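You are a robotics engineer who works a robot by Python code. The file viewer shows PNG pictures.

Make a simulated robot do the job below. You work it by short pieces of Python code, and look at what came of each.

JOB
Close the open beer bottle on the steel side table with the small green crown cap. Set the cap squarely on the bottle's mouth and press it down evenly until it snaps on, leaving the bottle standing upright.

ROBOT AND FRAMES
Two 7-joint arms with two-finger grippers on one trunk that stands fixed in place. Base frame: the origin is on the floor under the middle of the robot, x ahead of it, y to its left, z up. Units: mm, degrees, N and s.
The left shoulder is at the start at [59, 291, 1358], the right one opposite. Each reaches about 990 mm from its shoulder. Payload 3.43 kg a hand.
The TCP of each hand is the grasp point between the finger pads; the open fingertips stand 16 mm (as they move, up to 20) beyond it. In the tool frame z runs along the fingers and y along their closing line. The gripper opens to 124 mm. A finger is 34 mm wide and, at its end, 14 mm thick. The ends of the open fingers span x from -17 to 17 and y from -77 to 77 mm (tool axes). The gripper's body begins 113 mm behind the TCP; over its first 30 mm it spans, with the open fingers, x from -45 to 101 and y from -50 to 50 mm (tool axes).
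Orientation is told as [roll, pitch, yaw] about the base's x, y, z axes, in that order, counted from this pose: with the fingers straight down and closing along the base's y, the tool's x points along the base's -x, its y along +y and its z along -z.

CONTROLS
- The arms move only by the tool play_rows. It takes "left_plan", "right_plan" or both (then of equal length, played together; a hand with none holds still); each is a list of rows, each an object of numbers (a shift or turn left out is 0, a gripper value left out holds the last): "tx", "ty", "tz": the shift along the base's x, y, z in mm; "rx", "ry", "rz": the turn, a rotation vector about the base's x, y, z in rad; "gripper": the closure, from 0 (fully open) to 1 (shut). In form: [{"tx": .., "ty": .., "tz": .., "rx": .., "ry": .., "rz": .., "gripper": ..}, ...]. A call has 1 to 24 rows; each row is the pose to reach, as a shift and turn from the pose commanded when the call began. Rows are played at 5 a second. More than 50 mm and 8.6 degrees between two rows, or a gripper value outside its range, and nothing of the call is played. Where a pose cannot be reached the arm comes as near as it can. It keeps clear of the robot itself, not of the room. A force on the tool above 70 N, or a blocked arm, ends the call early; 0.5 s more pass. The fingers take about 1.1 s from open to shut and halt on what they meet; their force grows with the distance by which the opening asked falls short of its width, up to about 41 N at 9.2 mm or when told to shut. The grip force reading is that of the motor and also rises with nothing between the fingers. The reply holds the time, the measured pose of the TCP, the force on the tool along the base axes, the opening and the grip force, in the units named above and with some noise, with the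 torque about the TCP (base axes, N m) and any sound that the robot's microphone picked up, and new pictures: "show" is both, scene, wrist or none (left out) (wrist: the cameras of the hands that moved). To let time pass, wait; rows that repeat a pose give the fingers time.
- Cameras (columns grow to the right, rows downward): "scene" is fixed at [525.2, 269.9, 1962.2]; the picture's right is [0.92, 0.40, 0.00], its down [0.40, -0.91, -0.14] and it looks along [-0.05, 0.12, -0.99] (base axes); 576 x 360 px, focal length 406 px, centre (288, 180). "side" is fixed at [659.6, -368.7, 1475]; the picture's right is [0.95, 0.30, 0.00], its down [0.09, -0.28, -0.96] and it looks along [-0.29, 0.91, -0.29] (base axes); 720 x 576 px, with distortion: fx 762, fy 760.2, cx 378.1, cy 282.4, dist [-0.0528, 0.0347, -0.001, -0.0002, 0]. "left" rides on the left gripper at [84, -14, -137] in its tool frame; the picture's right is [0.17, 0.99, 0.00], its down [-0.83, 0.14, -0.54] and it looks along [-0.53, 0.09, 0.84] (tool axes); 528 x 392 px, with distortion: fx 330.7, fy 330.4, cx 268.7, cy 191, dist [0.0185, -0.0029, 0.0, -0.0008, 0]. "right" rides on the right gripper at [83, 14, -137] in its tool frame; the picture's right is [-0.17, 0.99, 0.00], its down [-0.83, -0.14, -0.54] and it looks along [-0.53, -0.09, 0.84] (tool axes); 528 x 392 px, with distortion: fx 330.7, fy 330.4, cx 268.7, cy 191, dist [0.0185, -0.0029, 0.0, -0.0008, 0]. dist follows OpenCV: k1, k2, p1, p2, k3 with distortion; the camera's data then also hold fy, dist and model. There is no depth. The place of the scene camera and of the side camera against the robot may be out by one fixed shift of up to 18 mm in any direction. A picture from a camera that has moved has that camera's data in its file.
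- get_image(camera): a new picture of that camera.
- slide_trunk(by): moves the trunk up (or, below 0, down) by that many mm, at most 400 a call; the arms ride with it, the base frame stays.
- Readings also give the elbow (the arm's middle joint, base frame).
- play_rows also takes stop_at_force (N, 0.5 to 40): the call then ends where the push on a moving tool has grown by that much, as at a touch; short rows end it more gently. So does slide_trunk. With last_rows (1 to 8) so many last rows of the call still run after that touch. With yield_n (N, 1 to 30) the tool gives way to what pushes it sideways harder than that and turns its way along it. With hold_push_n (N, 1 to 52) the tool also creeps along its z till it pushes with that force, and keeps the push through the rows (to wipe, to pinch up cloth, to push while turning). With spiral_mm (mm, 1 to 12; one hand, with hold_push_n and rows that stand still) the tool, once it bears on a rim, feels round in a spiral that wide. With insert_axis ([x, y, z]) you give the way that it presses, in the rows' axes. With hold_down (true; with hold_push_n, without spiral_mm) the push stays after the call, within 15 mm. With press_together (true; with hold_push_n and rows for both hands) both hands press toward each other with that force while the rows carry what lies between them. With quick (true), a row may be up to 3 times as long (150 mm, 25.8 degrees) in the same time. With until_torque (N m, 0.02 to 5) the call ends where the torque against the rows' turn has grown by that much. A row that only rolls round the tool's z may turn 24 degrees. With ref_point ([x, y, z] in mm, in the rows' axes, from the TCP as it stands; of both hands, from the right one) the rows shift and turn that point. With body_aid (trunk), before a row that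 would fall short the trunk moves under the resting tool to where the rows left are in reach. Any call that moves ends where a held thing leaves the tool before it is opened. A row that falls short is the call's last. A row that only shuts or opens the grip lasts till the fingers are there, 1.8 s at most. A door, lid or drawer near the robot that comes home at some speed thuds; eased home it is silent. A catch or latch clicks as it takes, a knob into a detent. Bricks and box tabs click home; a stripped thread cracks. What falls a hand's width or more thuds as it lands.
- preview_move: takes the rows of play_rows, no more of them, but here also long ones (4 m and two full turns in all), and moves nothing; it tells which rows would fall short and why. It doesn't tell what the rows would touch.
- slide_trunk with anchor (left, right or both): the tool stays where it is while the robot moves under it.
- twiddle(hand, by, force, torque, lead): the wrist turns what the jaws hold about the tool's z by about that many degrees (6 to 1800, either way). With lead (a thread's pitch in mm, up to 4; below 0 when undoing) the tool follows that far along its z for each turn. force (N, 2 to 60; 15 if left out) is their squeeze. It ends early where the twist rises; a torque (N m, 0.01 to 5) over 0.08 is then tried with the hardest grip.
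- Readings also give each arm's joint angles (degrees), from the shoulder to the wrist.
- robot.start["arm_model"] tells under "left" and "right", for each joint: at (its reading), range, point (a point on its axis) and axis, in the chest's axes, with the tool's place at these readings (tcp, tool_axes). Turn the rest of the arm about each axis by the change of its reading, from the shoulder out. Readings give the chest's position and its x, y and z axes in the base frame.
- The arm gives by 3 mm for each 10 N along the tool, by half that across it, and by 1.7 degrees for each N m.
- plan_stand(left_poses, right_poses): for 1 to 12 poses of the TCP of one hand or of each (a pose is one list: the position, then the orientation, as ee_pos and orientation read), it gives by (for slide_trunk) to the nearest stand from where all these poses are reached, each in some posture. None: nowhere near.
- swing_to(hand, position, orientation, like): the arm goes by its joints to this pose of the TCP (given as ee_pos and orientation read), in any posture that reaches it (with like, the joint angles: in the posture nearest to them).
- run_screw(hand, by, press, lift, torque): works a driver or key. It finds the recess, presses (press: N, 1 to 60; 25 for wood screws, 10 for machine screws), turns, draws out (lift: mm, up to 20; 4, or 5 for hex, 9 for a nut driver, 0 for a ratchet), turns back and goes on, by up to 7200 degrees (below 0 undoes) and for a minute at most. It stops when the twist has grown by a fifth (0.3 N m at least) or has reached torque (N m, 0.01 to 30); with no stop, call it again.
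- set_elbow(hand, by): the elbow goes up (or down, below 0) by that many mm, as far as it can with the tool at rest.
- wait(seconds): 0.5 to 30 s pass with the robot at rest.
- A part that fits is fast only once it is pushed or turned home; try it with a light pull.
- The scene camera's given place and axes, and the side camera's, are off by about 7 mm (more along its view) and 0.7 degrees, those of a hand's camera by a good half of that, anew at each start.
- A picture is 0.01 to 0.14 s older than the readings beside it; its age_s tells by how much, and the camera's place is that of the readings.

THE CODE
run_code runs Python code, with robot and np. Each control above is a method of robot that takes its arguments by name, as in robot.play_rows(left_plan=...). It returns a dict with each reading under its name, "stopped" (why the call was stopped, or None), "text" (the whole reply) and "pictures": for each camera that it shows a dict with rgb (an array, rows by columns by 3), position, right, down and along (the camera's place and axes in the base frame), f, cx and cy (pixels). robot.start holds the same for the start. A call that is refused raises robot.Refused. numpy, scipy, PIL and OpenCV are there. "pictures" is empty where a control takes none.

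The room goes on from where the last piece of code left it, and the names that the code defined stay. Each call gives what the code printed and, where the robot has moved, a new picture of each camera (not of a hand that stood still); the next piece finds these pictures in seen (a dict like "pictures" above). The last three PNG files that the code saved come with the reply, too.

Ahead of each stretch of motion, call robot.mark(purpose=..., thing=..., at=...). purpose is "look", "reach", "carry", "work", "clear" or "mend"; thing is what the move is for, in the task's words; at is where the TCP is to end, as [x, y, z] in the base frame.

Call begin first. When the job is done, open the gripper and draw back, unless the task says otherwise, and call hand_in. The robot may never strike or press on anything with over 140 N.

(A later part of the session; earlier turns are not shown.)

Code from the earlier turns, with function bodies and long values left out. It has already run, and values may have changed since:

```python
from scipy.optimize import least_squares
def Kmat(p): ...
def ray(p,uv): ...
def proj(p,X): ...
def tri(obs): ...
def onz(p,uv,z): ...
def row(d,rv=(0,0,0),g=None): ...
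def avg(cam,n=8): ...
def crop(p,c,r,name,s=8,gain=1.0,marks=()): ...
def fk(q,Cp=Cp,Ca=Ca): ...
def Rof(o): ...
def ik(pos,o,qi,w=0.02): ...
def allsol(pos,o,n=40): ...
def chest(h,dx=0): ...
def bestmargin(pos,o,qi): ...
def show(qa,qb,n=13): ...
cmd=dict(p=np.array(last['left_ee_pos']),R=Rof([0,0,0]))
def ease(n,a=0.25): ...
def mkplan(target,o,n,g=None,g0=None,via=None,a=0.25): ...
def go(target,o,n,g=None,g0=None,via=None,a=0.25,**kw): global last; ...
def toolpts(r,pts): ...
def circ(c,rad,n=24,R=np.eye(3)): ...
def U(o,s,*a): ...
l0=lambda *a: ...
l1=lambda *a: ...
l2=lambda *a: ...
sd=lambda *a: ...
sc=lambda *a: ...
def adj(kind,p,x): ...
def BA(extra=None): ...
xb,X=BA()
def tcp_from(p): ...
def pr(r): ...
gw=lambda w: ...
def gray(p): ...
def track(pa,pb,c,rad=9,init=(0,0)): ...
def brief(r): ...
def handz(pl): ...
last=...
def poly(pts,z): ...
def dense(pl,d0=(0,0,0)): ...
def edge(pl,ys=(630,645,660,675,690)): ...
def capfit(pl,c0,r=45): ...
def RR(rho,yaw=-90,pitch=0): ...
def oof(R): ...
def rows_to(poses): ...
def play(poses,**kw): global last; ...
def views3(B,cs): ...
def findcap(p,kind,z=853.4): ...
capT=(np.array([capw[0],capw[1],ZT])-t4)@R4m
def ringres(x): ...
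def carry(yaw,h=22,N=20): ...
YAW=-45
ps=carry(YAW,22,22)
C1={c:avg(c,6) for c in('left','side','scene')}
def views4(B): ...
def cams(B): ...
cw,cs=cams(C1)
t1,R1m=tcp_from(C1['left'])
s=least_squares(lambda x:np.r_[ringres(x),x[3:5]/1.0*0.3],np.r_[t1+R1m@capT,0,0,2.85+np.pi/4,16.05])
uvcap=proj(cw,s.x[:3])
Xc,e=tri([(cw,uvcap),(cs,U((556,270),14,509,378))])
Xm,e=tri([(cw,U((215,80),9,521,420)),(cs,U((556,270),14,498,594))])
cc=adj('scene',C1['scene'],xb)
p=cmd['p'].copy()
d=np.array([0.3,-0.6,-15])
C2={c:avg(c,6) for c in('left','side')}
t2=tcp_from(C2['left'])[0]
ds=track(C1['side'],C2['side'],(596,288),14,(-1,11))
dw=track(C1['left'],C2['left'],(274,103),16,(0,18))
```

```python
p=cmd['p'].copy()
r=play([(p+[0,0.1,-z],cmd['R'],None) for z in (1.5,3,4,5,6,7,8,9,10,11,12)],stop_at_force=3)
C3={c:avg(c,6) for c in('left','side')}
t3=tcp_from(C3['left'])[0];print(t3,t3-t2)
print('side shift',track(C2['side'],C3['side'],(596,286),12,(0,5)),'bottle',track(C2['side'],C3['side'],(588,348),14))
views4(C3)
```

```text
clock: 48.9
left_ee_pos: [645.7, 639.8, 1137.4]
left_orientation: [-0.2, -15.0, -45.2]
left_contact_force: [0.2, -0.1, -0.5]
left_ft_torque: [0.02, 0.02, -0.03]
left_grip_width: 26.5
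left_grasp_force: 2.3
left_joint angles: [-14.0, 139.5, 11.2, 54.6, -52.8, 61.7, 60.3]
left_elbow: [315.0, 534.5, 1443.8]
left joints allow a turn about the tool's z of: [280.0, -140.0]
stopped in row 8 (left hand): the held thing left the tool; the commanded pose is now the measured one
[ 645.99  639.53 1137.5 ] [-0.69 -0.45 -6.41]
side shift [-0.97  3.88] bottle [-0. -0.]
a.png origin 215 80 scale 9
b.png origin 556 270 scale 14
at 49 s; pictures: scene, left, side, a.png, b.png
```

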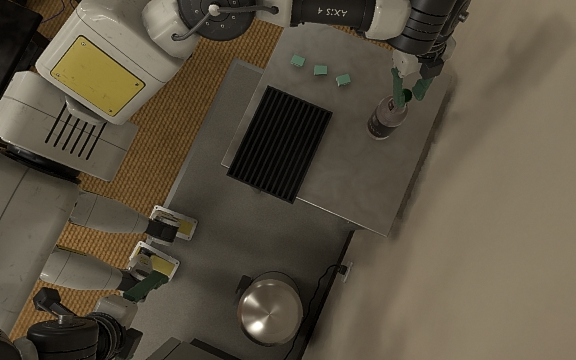

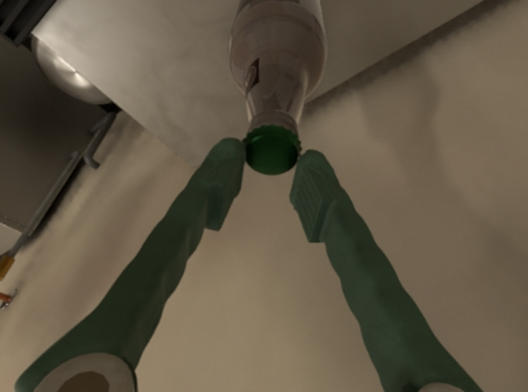

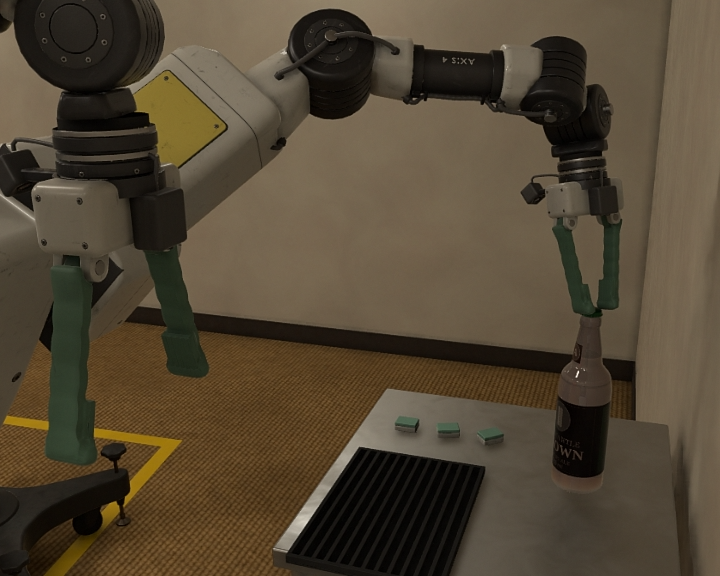

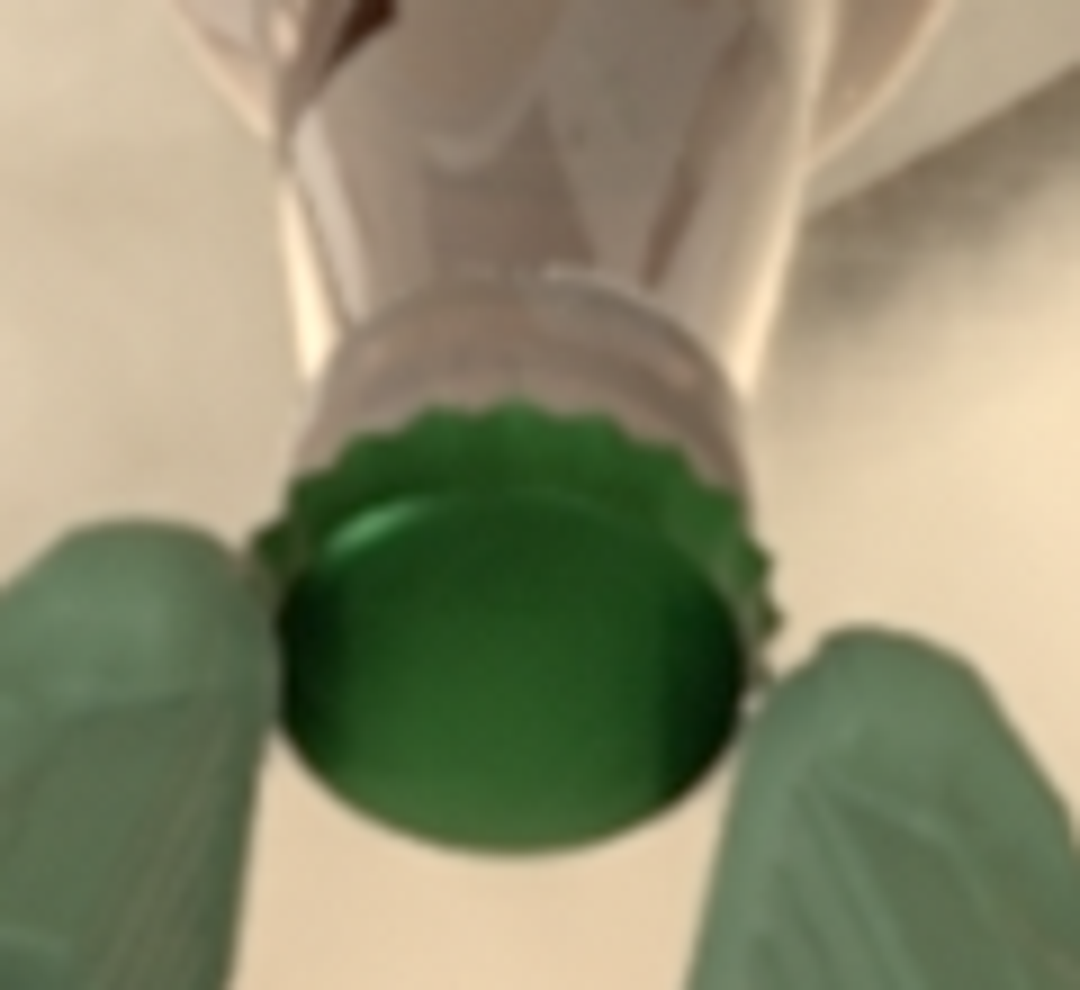

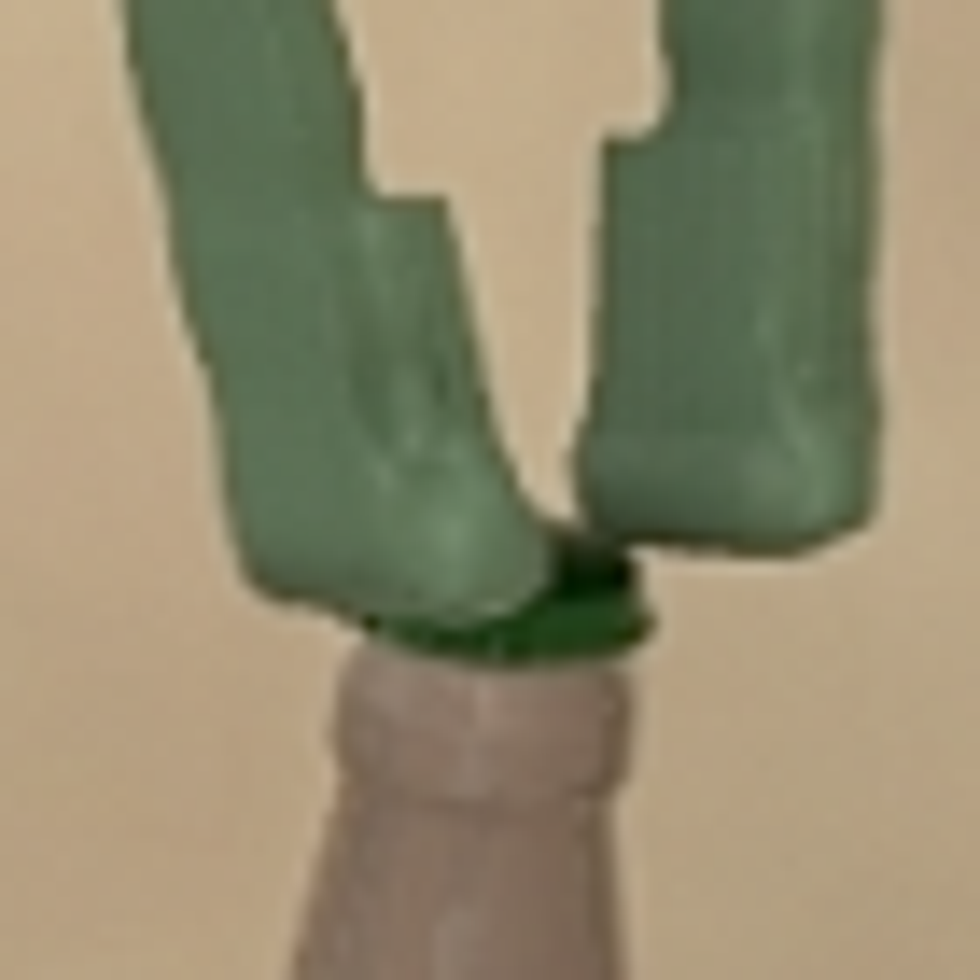

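```python
cmd['p']=t3.copy();cmd['R']=RR(0,YAW,-15)
p=cmd['p'].copy();fw=np.array([np.cos(np.radians(YAW)),np.sin(np.radians(YAW)),0]);up=np.array([0,0,1.])
robot.mark(purpose="work",thing="green crown cap (press it onto the bottle)",at=[float(v) for v in p+fw*4.2])
poses=[(p+fw*a+up*z,cmd['R'],g) for a,z,g in ((0,0.3,gw(30)),(0,2.5,gw(30)),(1,6,gw(30)),(2.5,8,gw(16)),(3.8,8,1.0),(4.2,6,1.0),(4.2,3,1.0),(4.2,1,1.0),(4.2,-1,1.0),(4.2,-3,1.0),(4.2,-5,1.0),(4.2,-7,1.0))]
r=play(poses)
C4={c:avg(c,4) for c in('left','side')}
t4=tcp_from(C4['left'])[0];print(t4,t4-t3)
print('bottle',track(C2['side'],C4['side'],(588,348),14))
views4(C4)
```

```text
clock: 51.5
left_ee_pos: [649.2, 637.6, 1137.7]
left_orientation: [0.2, -15.0, -45.4]
left_contact_force: [0.3, 2.2, 15.0]
left_ft_torque: [0.14, 0.11, -0.01]
left_grip_width: 0.2
left_grasp_force: 35.4
left_joint angles: [-14.4, 139.7, 11.8, 54.4, -52.5, 61.2, 60.8]
left_elbow: [318.5, 535.1, 1438.7]
left joints allow a turn about the tool's z of: [280.0, -140.0]
[ 649.23  638.42 1137.83] [ 3.24 -1.11  0.34]
bottle [-0.    0.03]
a.png origin 215 80 scale 9
b.png origin 556 270 scale 14
at 52 s; pictures: scene, left, side, a.png, b.png
```

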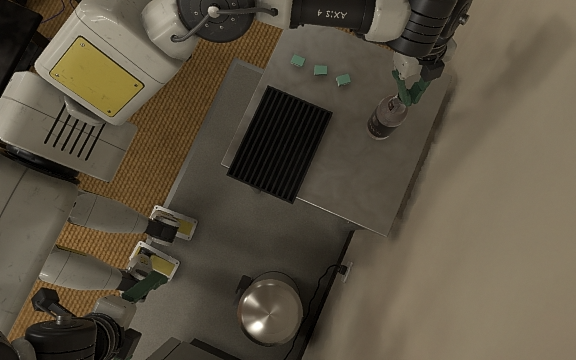

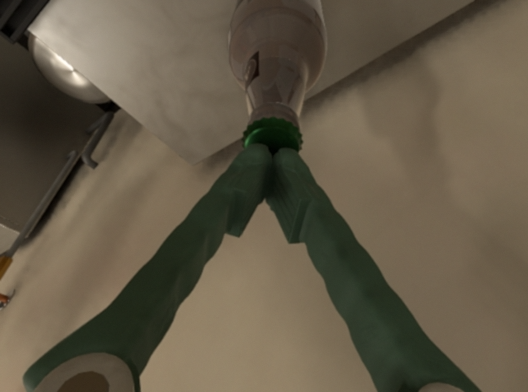

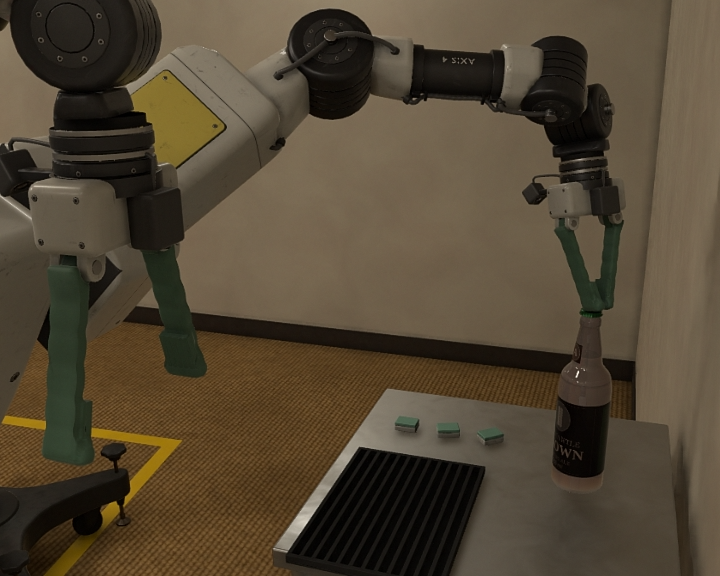

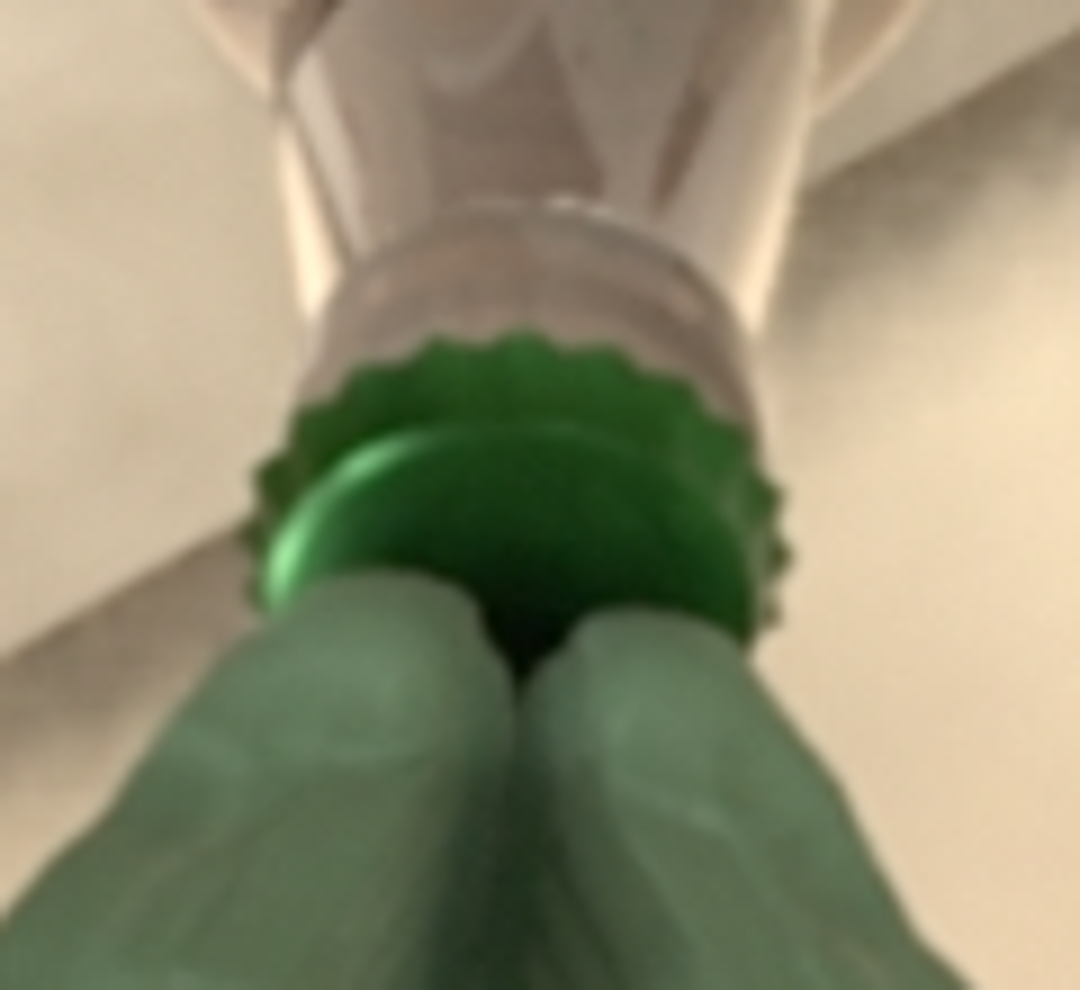

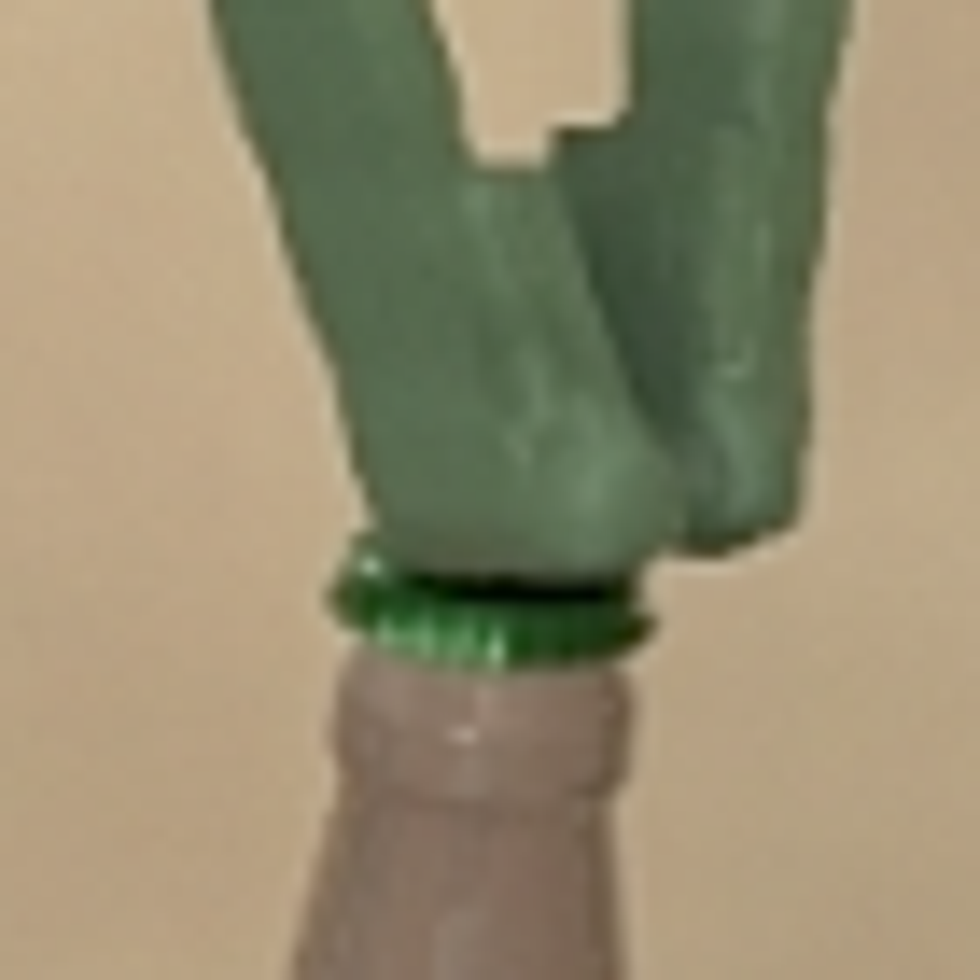

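```python
def heard(r): return [k for k in r if any(w in k.lower() for w in('sound','heard','mic'))] or [l for l in r['text'].split('\n') if any(w in l.lower() for w in('click','snap','sound','heard'))]
for step in (7,7):
    f=np.array(last['left_contact_force']);p=cmd['p'].copy()
    d=np.r_[np.clip(f[:2]*0.8,-2.5,2.5),-step]
    r=play([(p+d*s,cmd['R'],None) for s in (0.33,0.67,1)])
    ps_=avg('side',3)
    print('bottle',track(C2['side'],ps_,(588,348),14),'cap',track(C4['side'],ps_,(591,318),4),heard(r))
    if heard(r) or r['stopped'] or np.abs(track(C2['side'],ps_,(588,348),14)).max()>1.5: break
C5={c:avg(c,4) for c in('left','side')}
print(tcp_from(C5['left'])[0])
views4(C5)
```

```text
clock: 52.3
left_ee_pos: [649.2, 637.6, 1137.5]
left_orientation: [0.4, -15.0, -45.4]
left_contact_force: [0.9, -0.3, 26.7]
left_ft_torque: [0.1, 0.16, 0.03]
left_grip_width: 0.2
left_grasp_force: 35.3
left_joint angles: [-14.6, 139.6, 11.9, 54.2, -52.3, 61.2, 60.7]
left_elbow: [318.6, 535.3, 1438.5]
left joints allow a turn about the tool's z of: [280.0, -140.0]
bottle [0.01 0.01] cap [0.01 0.04] []
clock: 53.1
left_ee_pos: [649.3, 637.4, 1137.4]
left_orientation: [0.6, -15.0, -45.5]
left_contact_force: [-2.3, 1.4, 37.1]
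left_ft_torque: [0.22, 0.28, 0.02]
left_grip_width: 0.2
left_grasp_force: 35.0
left_joint angles: [-14.9, 139.7, 12.0, 54.0, -52.2, 61.0, 60.8]
left_elbow: [317.7, 535.1, 1439.9]
left joints allow a turn about the tool's z of: [280.0, -140.0]
bottle [0.06 0.02] cap [ 0.01 -0.05] []
[ 650.72  636.31 1136.81]
a.png origin 215 80 scale 9
b.png origin 556 270 scale 14
at 53 s; pictures: scene, side, a.png, b.png
```

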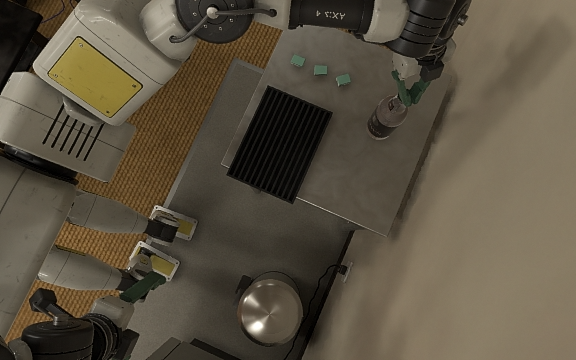

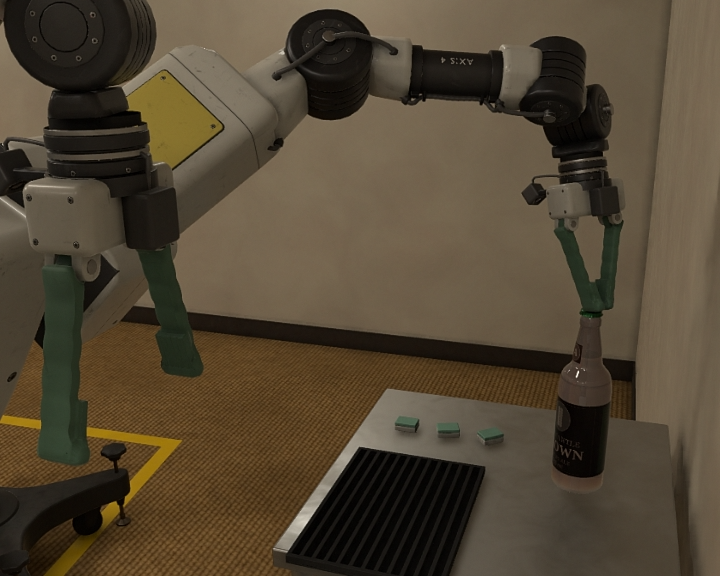

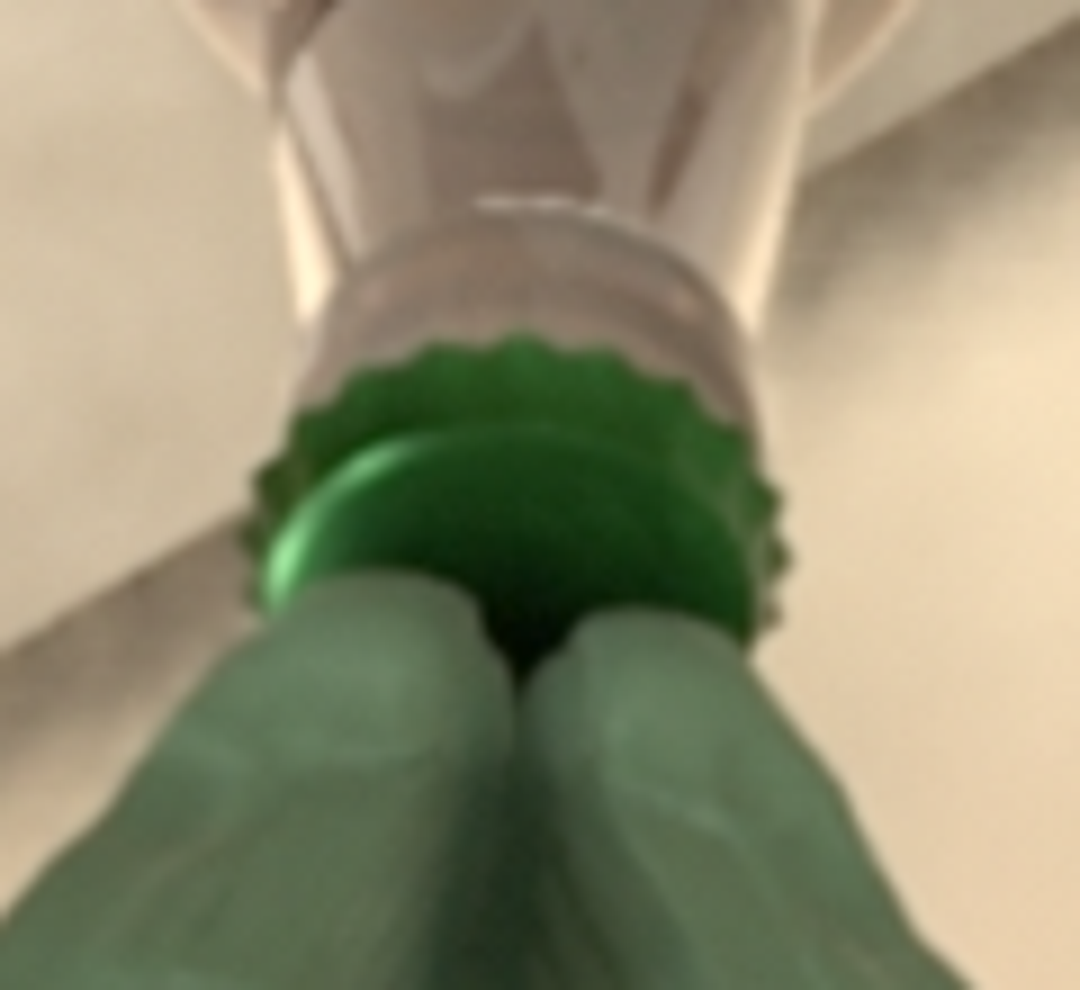

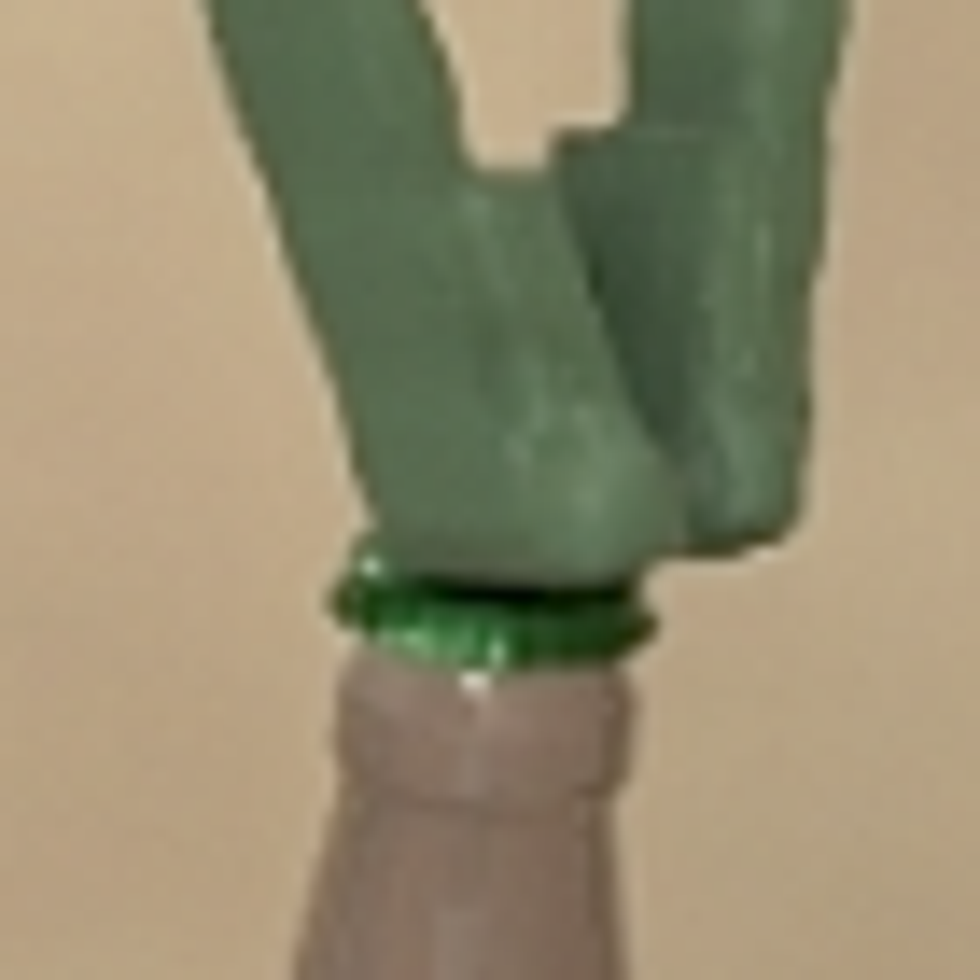

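```python
for step in (7,7):
    f=np.array(last['left_contact_force']);p=cmd['p'].copy()
    d=np.r_[np.clip(f[:2]*0.4+[-0.6,0.6],-2.5,2.5),-step]
    r=play([(p+d*s,cmd['R'],None) for s in (0.33,0.67,1)])
    ps_=avg('side',3)
    print('bottle',track(C2['side'],ps_,(588,348),14),'cap',track(C4['side'],ps_,(597,316),4),heard(r))
    if heard(r) or r['stopped'] or np.abs(track(C2['side'],ps_,(588,348),14)).max()>1.5: break
C6={c:avg(c,4) for c in('left','side')}
print(tcp_from(C6['left'])[0],list(r.keys()))
views4(C6)
```

```text
clock: 53.9
left_ee_pos: [649.0, 636.1, 1137.5]
left_orientation: [1.0, -15.0, -45.7]
left_contact_force: [-0.6, 2.6, 47.2]
left_ft_torque: [0.27, 0.3, -0.03]
left_grip_width: 0.2
left_grasp_force: 34.8
left_joint angles: [-14.7, 139.3, 12.3, 54.5, -52.0, 60.2, 60.8]
left_elbow: [316.9, 539.4, 1440.6]
left joints allow a turn about the tool's z of: [280.0, -140.0]
bottle [0.   0.03] cap [0.08 0.37] []
clock: 54.7
left_ee_pos: [649.2, 637.9, 1137.2]
left_orientation: [1.2, -15.3, -45.9]
left_contact_force: [1.1, 0.7, 57.6]
left_ft_torque: [0.26, 0.3, -0.01]
left_grip_width: 0.2
left_grasp_force: 35.0
left_joint angles: [-14.9, 139.0, 12.4, 54.4, -51.7, 60.0, 60.8]
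left_elbow: [317.4, 539.0, 1439.0]
left joints allow a turn about the tool's z of: [280.0, -130.0]
heard: snap
bottle [-0.02  0.03] cap [0.14 1.12] ['heard']
[ 649.22  636.99 1137.26] ['stopped', 'text', 'clock', 'left_ee_pos', 'left_orientation', 'left_contact_force', 'left_ft_torque', 'left_grip_width', 'left_grasp_force', 'left_joint angles', 'left_elbow', 'right_ee_pos', 'right_orientation', 'right_contact_force', 'right_ft_torque', 'right_grip_width', 'right_grasp_force', 'right_joint angles', 'right_elbow', "left joints allow a turn about the tool's z of", 'trunk travel left (down, up)', 'chest position', 'chest axes', 'heard', 'pictures']
a.png origin 215 80 scale 9
b.png origin 556 270 scale 14
at 55 s; pictures: scene, side, a.png, b.png
```

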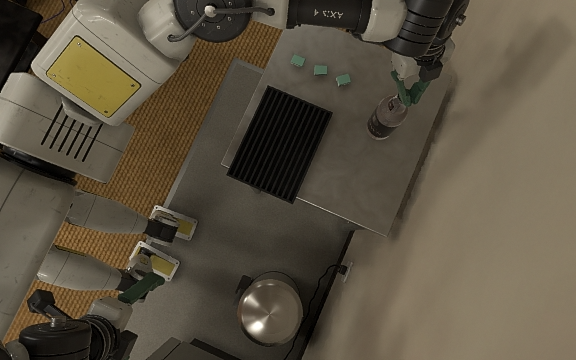

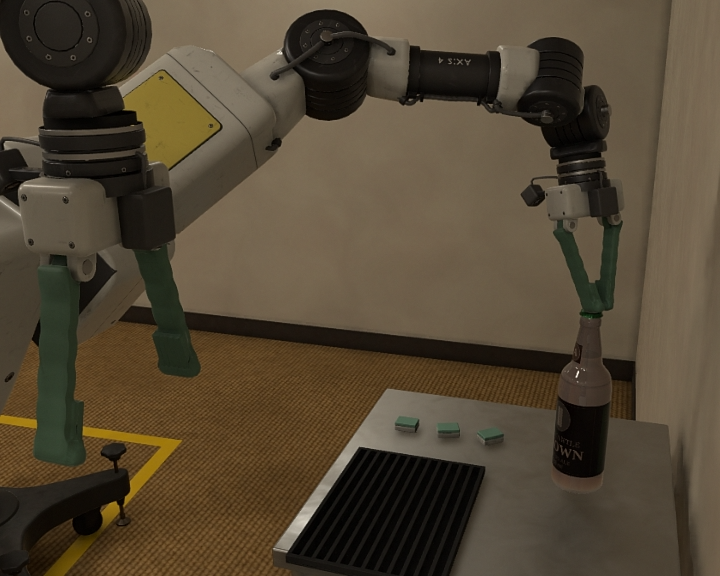

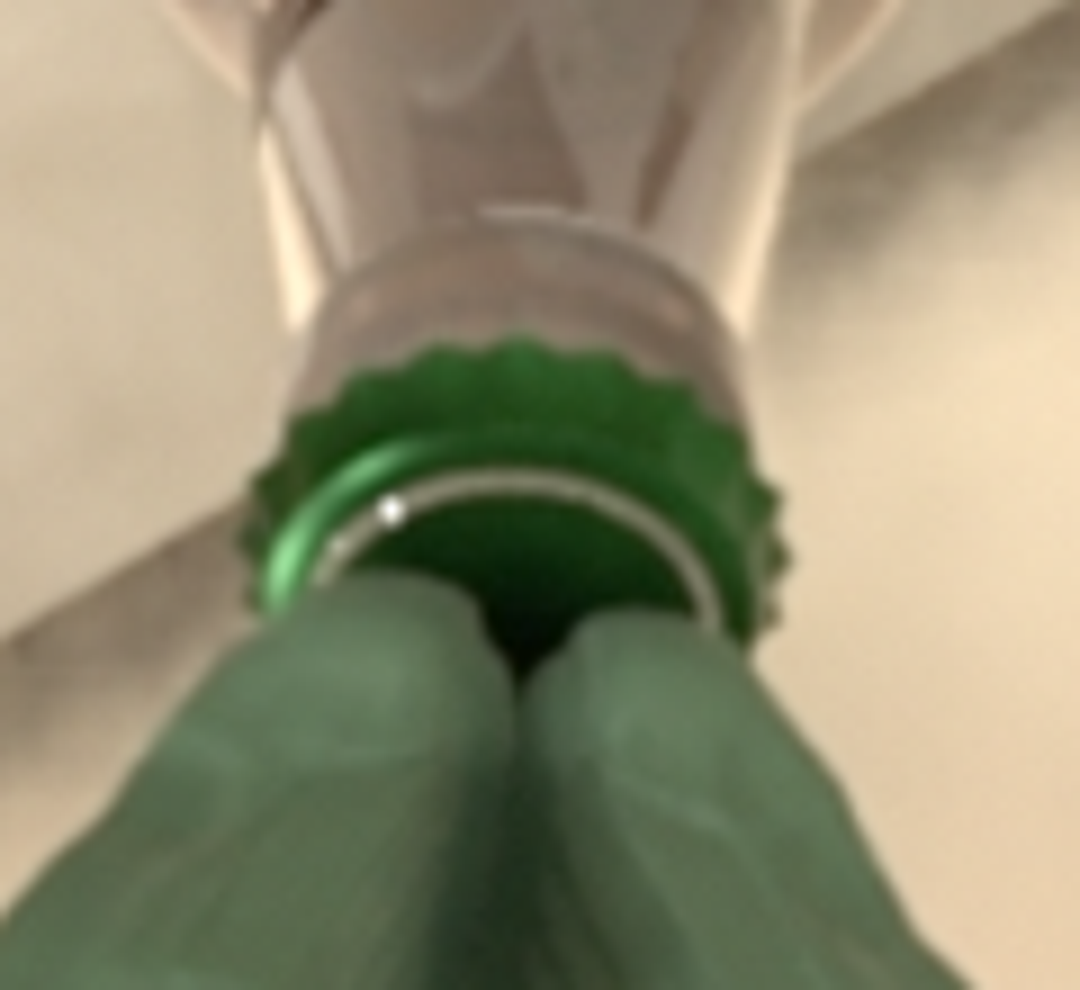

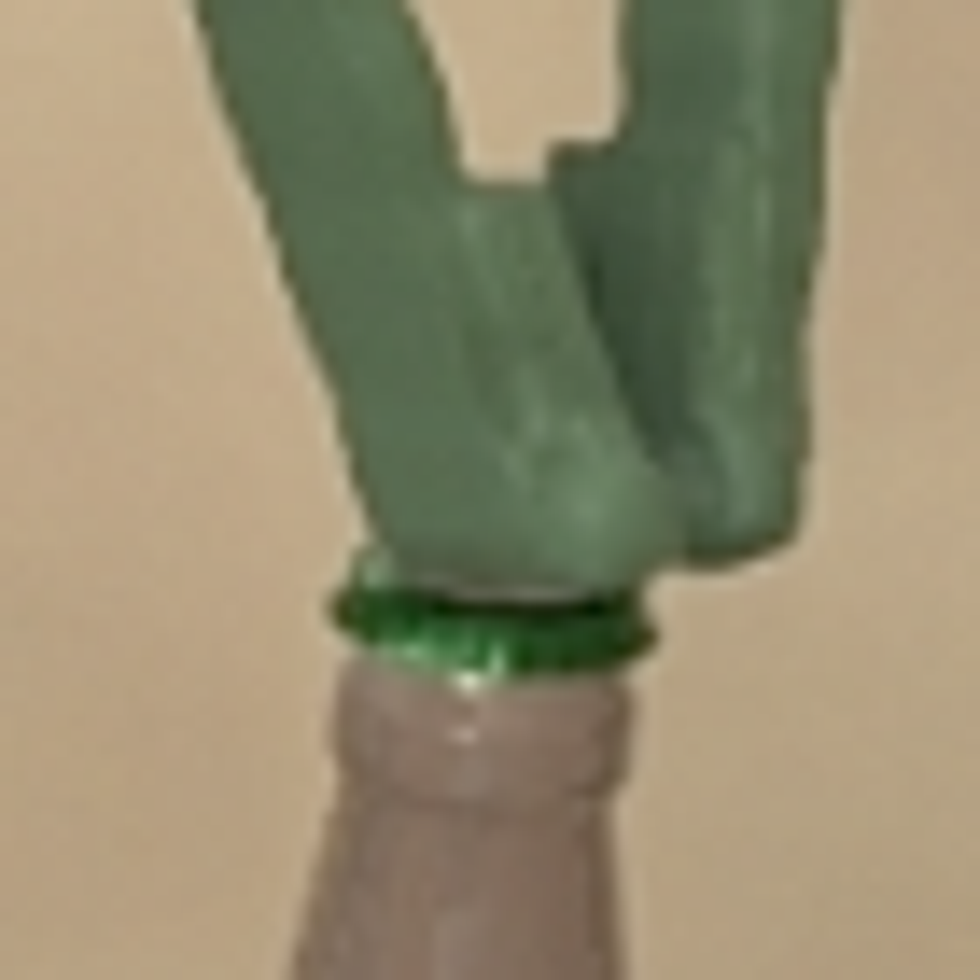

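```python
p=cmd['p'].copy();q=np.array([649.1,637.6,1137.0])
pc_=np.array([646.3,640.0,1143.0])
robot.mark(purpose="clear",thing="green crown cap",at=[float(v) for v in pc_])
poses=[(p+(q-p)*s,cmd['R'],1.0) for s in (0.12,0.32,0.55,0.78,1.0)]+[(q+[0,0,5],cmd['R'],1.0),(q+[-1,1,8],cmd['R'],gw(16)),(pc_+[0.4,-0.4,2],cmd['R'],gw(38)),(pc_,cmd['R'],gw(38))]
r=play(poses)
C7={c:avg(c,4) for c in('left','side')}
print(tcp_from(C7['left'])[0])
print('bottle',track(C2['side'],C7['side'],(588,348),14),'cap vs pressed',track(C6['side'],C7['side'],(598,318),3))
views4(C7)
```

```text
clock: 56.9
left_ee_pos: [646.6, 640.4, 1142.5]
left_orientation: [-0.2, -15.1, -45.2]
left_contact_force: [0.1, 0.0, -0.2]
left_ft_torque: [0.02, 0.0, 0.02]
left_grip_width: 38.3
left_grasp_force: 0.0
left_joint angles: [-13.8, 140.0, 10.6, 53.8, -52.6, 62.8, 60.3]
left_elbow: [314.1, 531.8, 1441.8]
left joints allow a turn about the tool's z of: [280.0, -140.0]
[ 647.81  640.39 1143.23]
bottle [0. 0.] cap vs pressed [ 0.08 -0.08]
a.png origin 215 80 scale 9
b.png origin 556 270 scale 14
at 57 s; pictures: scene, right, left, side, a.png, b.png
```

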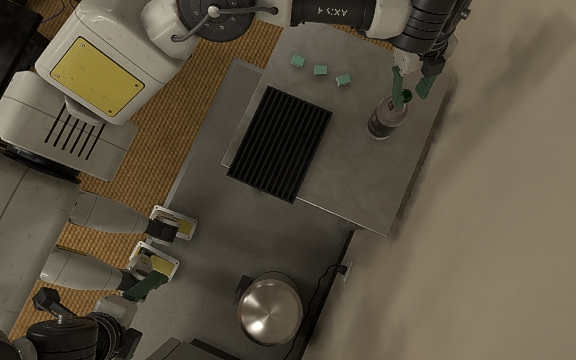

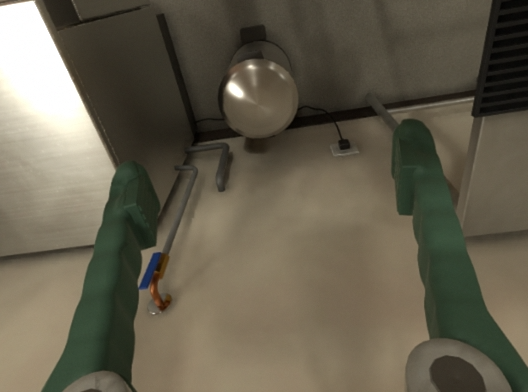

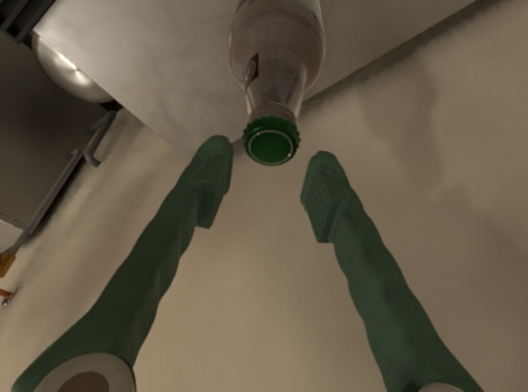

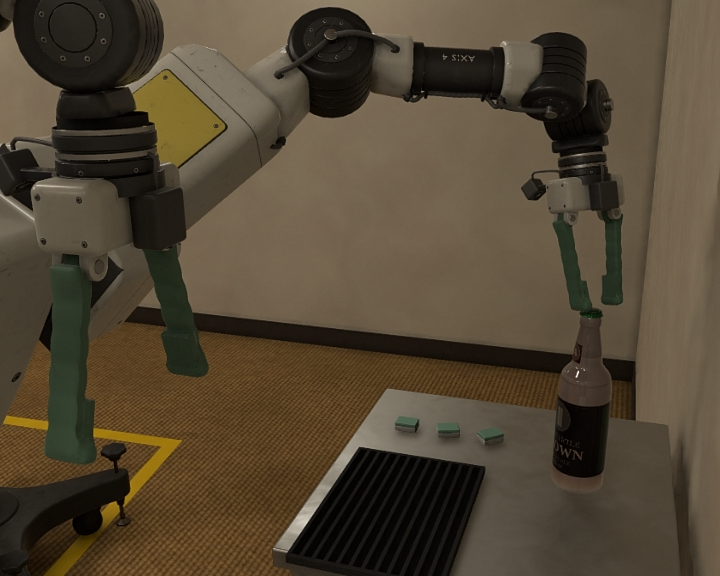

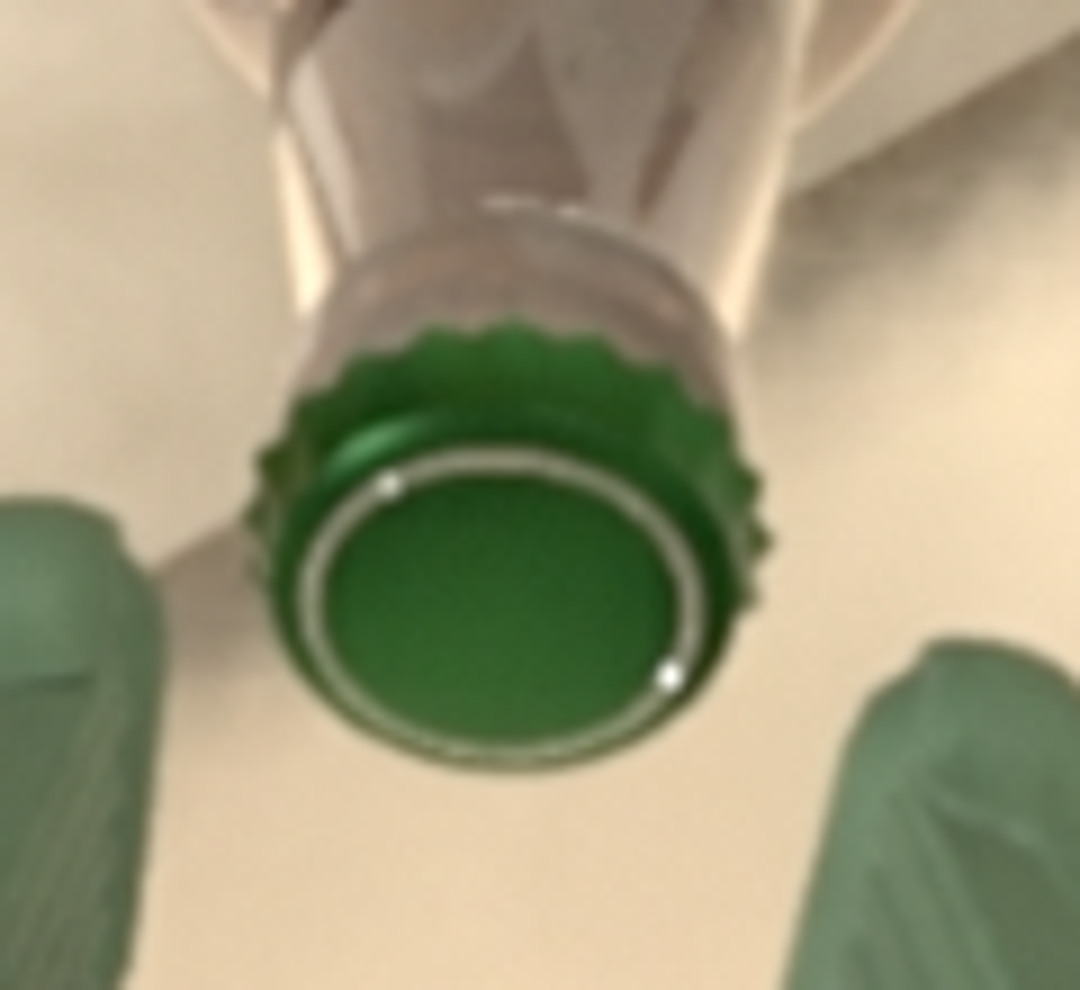

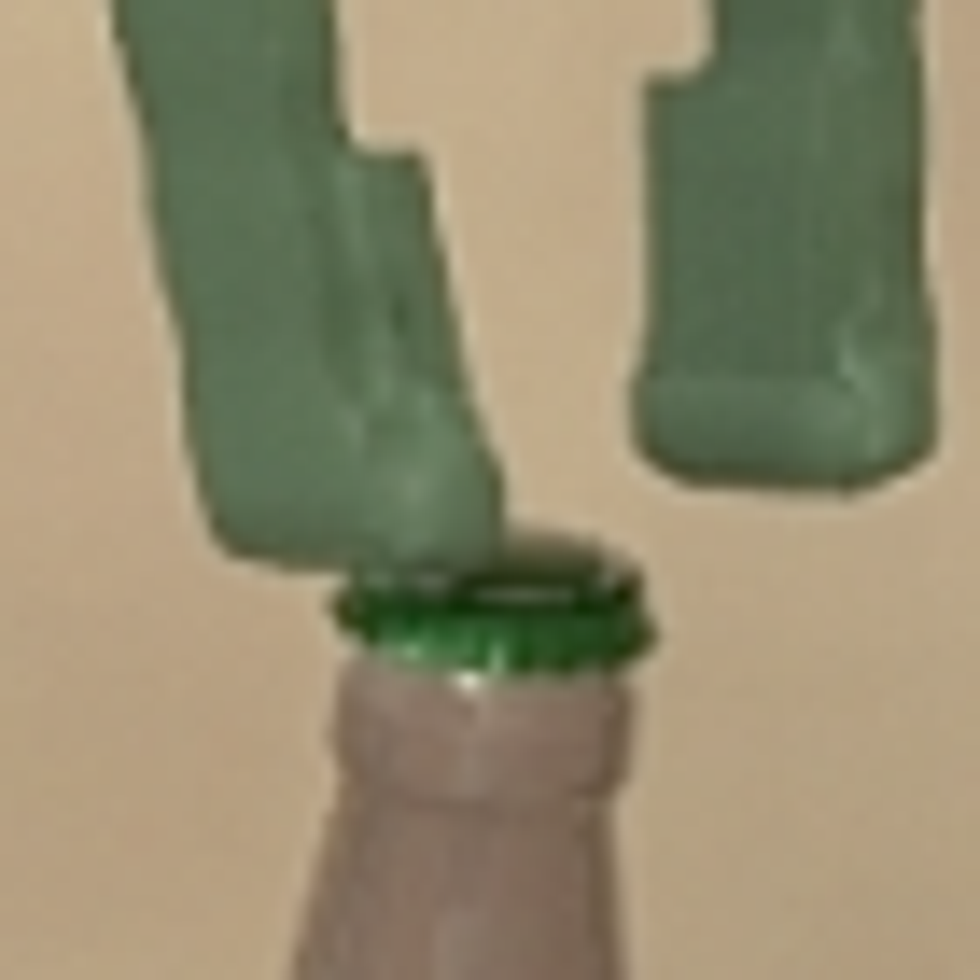

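```python
p=cmd['p'].copy();q=p+[-0.5,-0.5,-13]
robot.mark(purpose="work",thing="green crown cap (light pull to check it)",at=[float(v) for v in q])
r=play([(p+(q-p)*s,cmd['R'],gw(38)) for s in (0.2,0.55,0.85,1)]+[(q,cmd['R'],gw(33)),(q,cmd['R'],gw(26.5))])
if not r['stopped'] and r['left_grasp_force']>4:
    r=play([(q+[0,0,z],cmd['R'],None) for z in (1,2,2,2)])
C8={c:avg(c,4) for c in('left','side')}
print(tcp_from(C8['left'])[0])
print('bottle',track(C2['side'],C8['side'],(588,348),14),'cap vs pressed',track(C7['side'],C8['side'],(600,318),3))
views4(C8)
```

```text
clock: 58.6
left_ee_pos: [645.9, 641.1, 1129.4]
left_orientation: [-0.3, -15.0, -45.2]
left_contact_force: [0.1, -0.2, 0.7]
left_mean force: [-0.03, 0.08, 0.1]
left_ft_torque: [0.02, 0.04, 0.0]
left_grip_width: 29.5
left_grasp_force: 7.6
left_joint angles: [-14.3, 138.8, 11.8, 55.3, -52.3, 60.6, 60.7]
left_elbow: [313.6, 539.3, 1436.6]
left joints allow a turn about the tool's z of: [280.0, -140.0]
clock: 59.5
left_ee_pos: [646.2, 640.7, 1130.6]
left_orientation: [-0.3, -15.1, -45.2]
left_contact_force: [0.4, -0.8, -0.5]
left_mean force: [-0.45, -0.28, 0.06]
left_ft_torque: [0.03, 0.01, 0.0]
left_grip_width: 28.8
left_grasp_force: 4.6
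left_joint angles: [-14.2, 138.9, 11.6, 55.1, -52.3, 60.9, 60.7]
left_elbow: [314.6, 540.6, 1438.4]
left joints allow a turn about the tool's z of: [280.0, -140.0]
[ 645.65  640.19 1131.71]
bottle [ 0.01 -0.  ] cap vs pressed [ 0.1  -0.06]
a.png origin 215 80 scale 9
b.png origin 556 270 scale 14
at 60 s; pictures: scene, left, side, a.png, b.png
```

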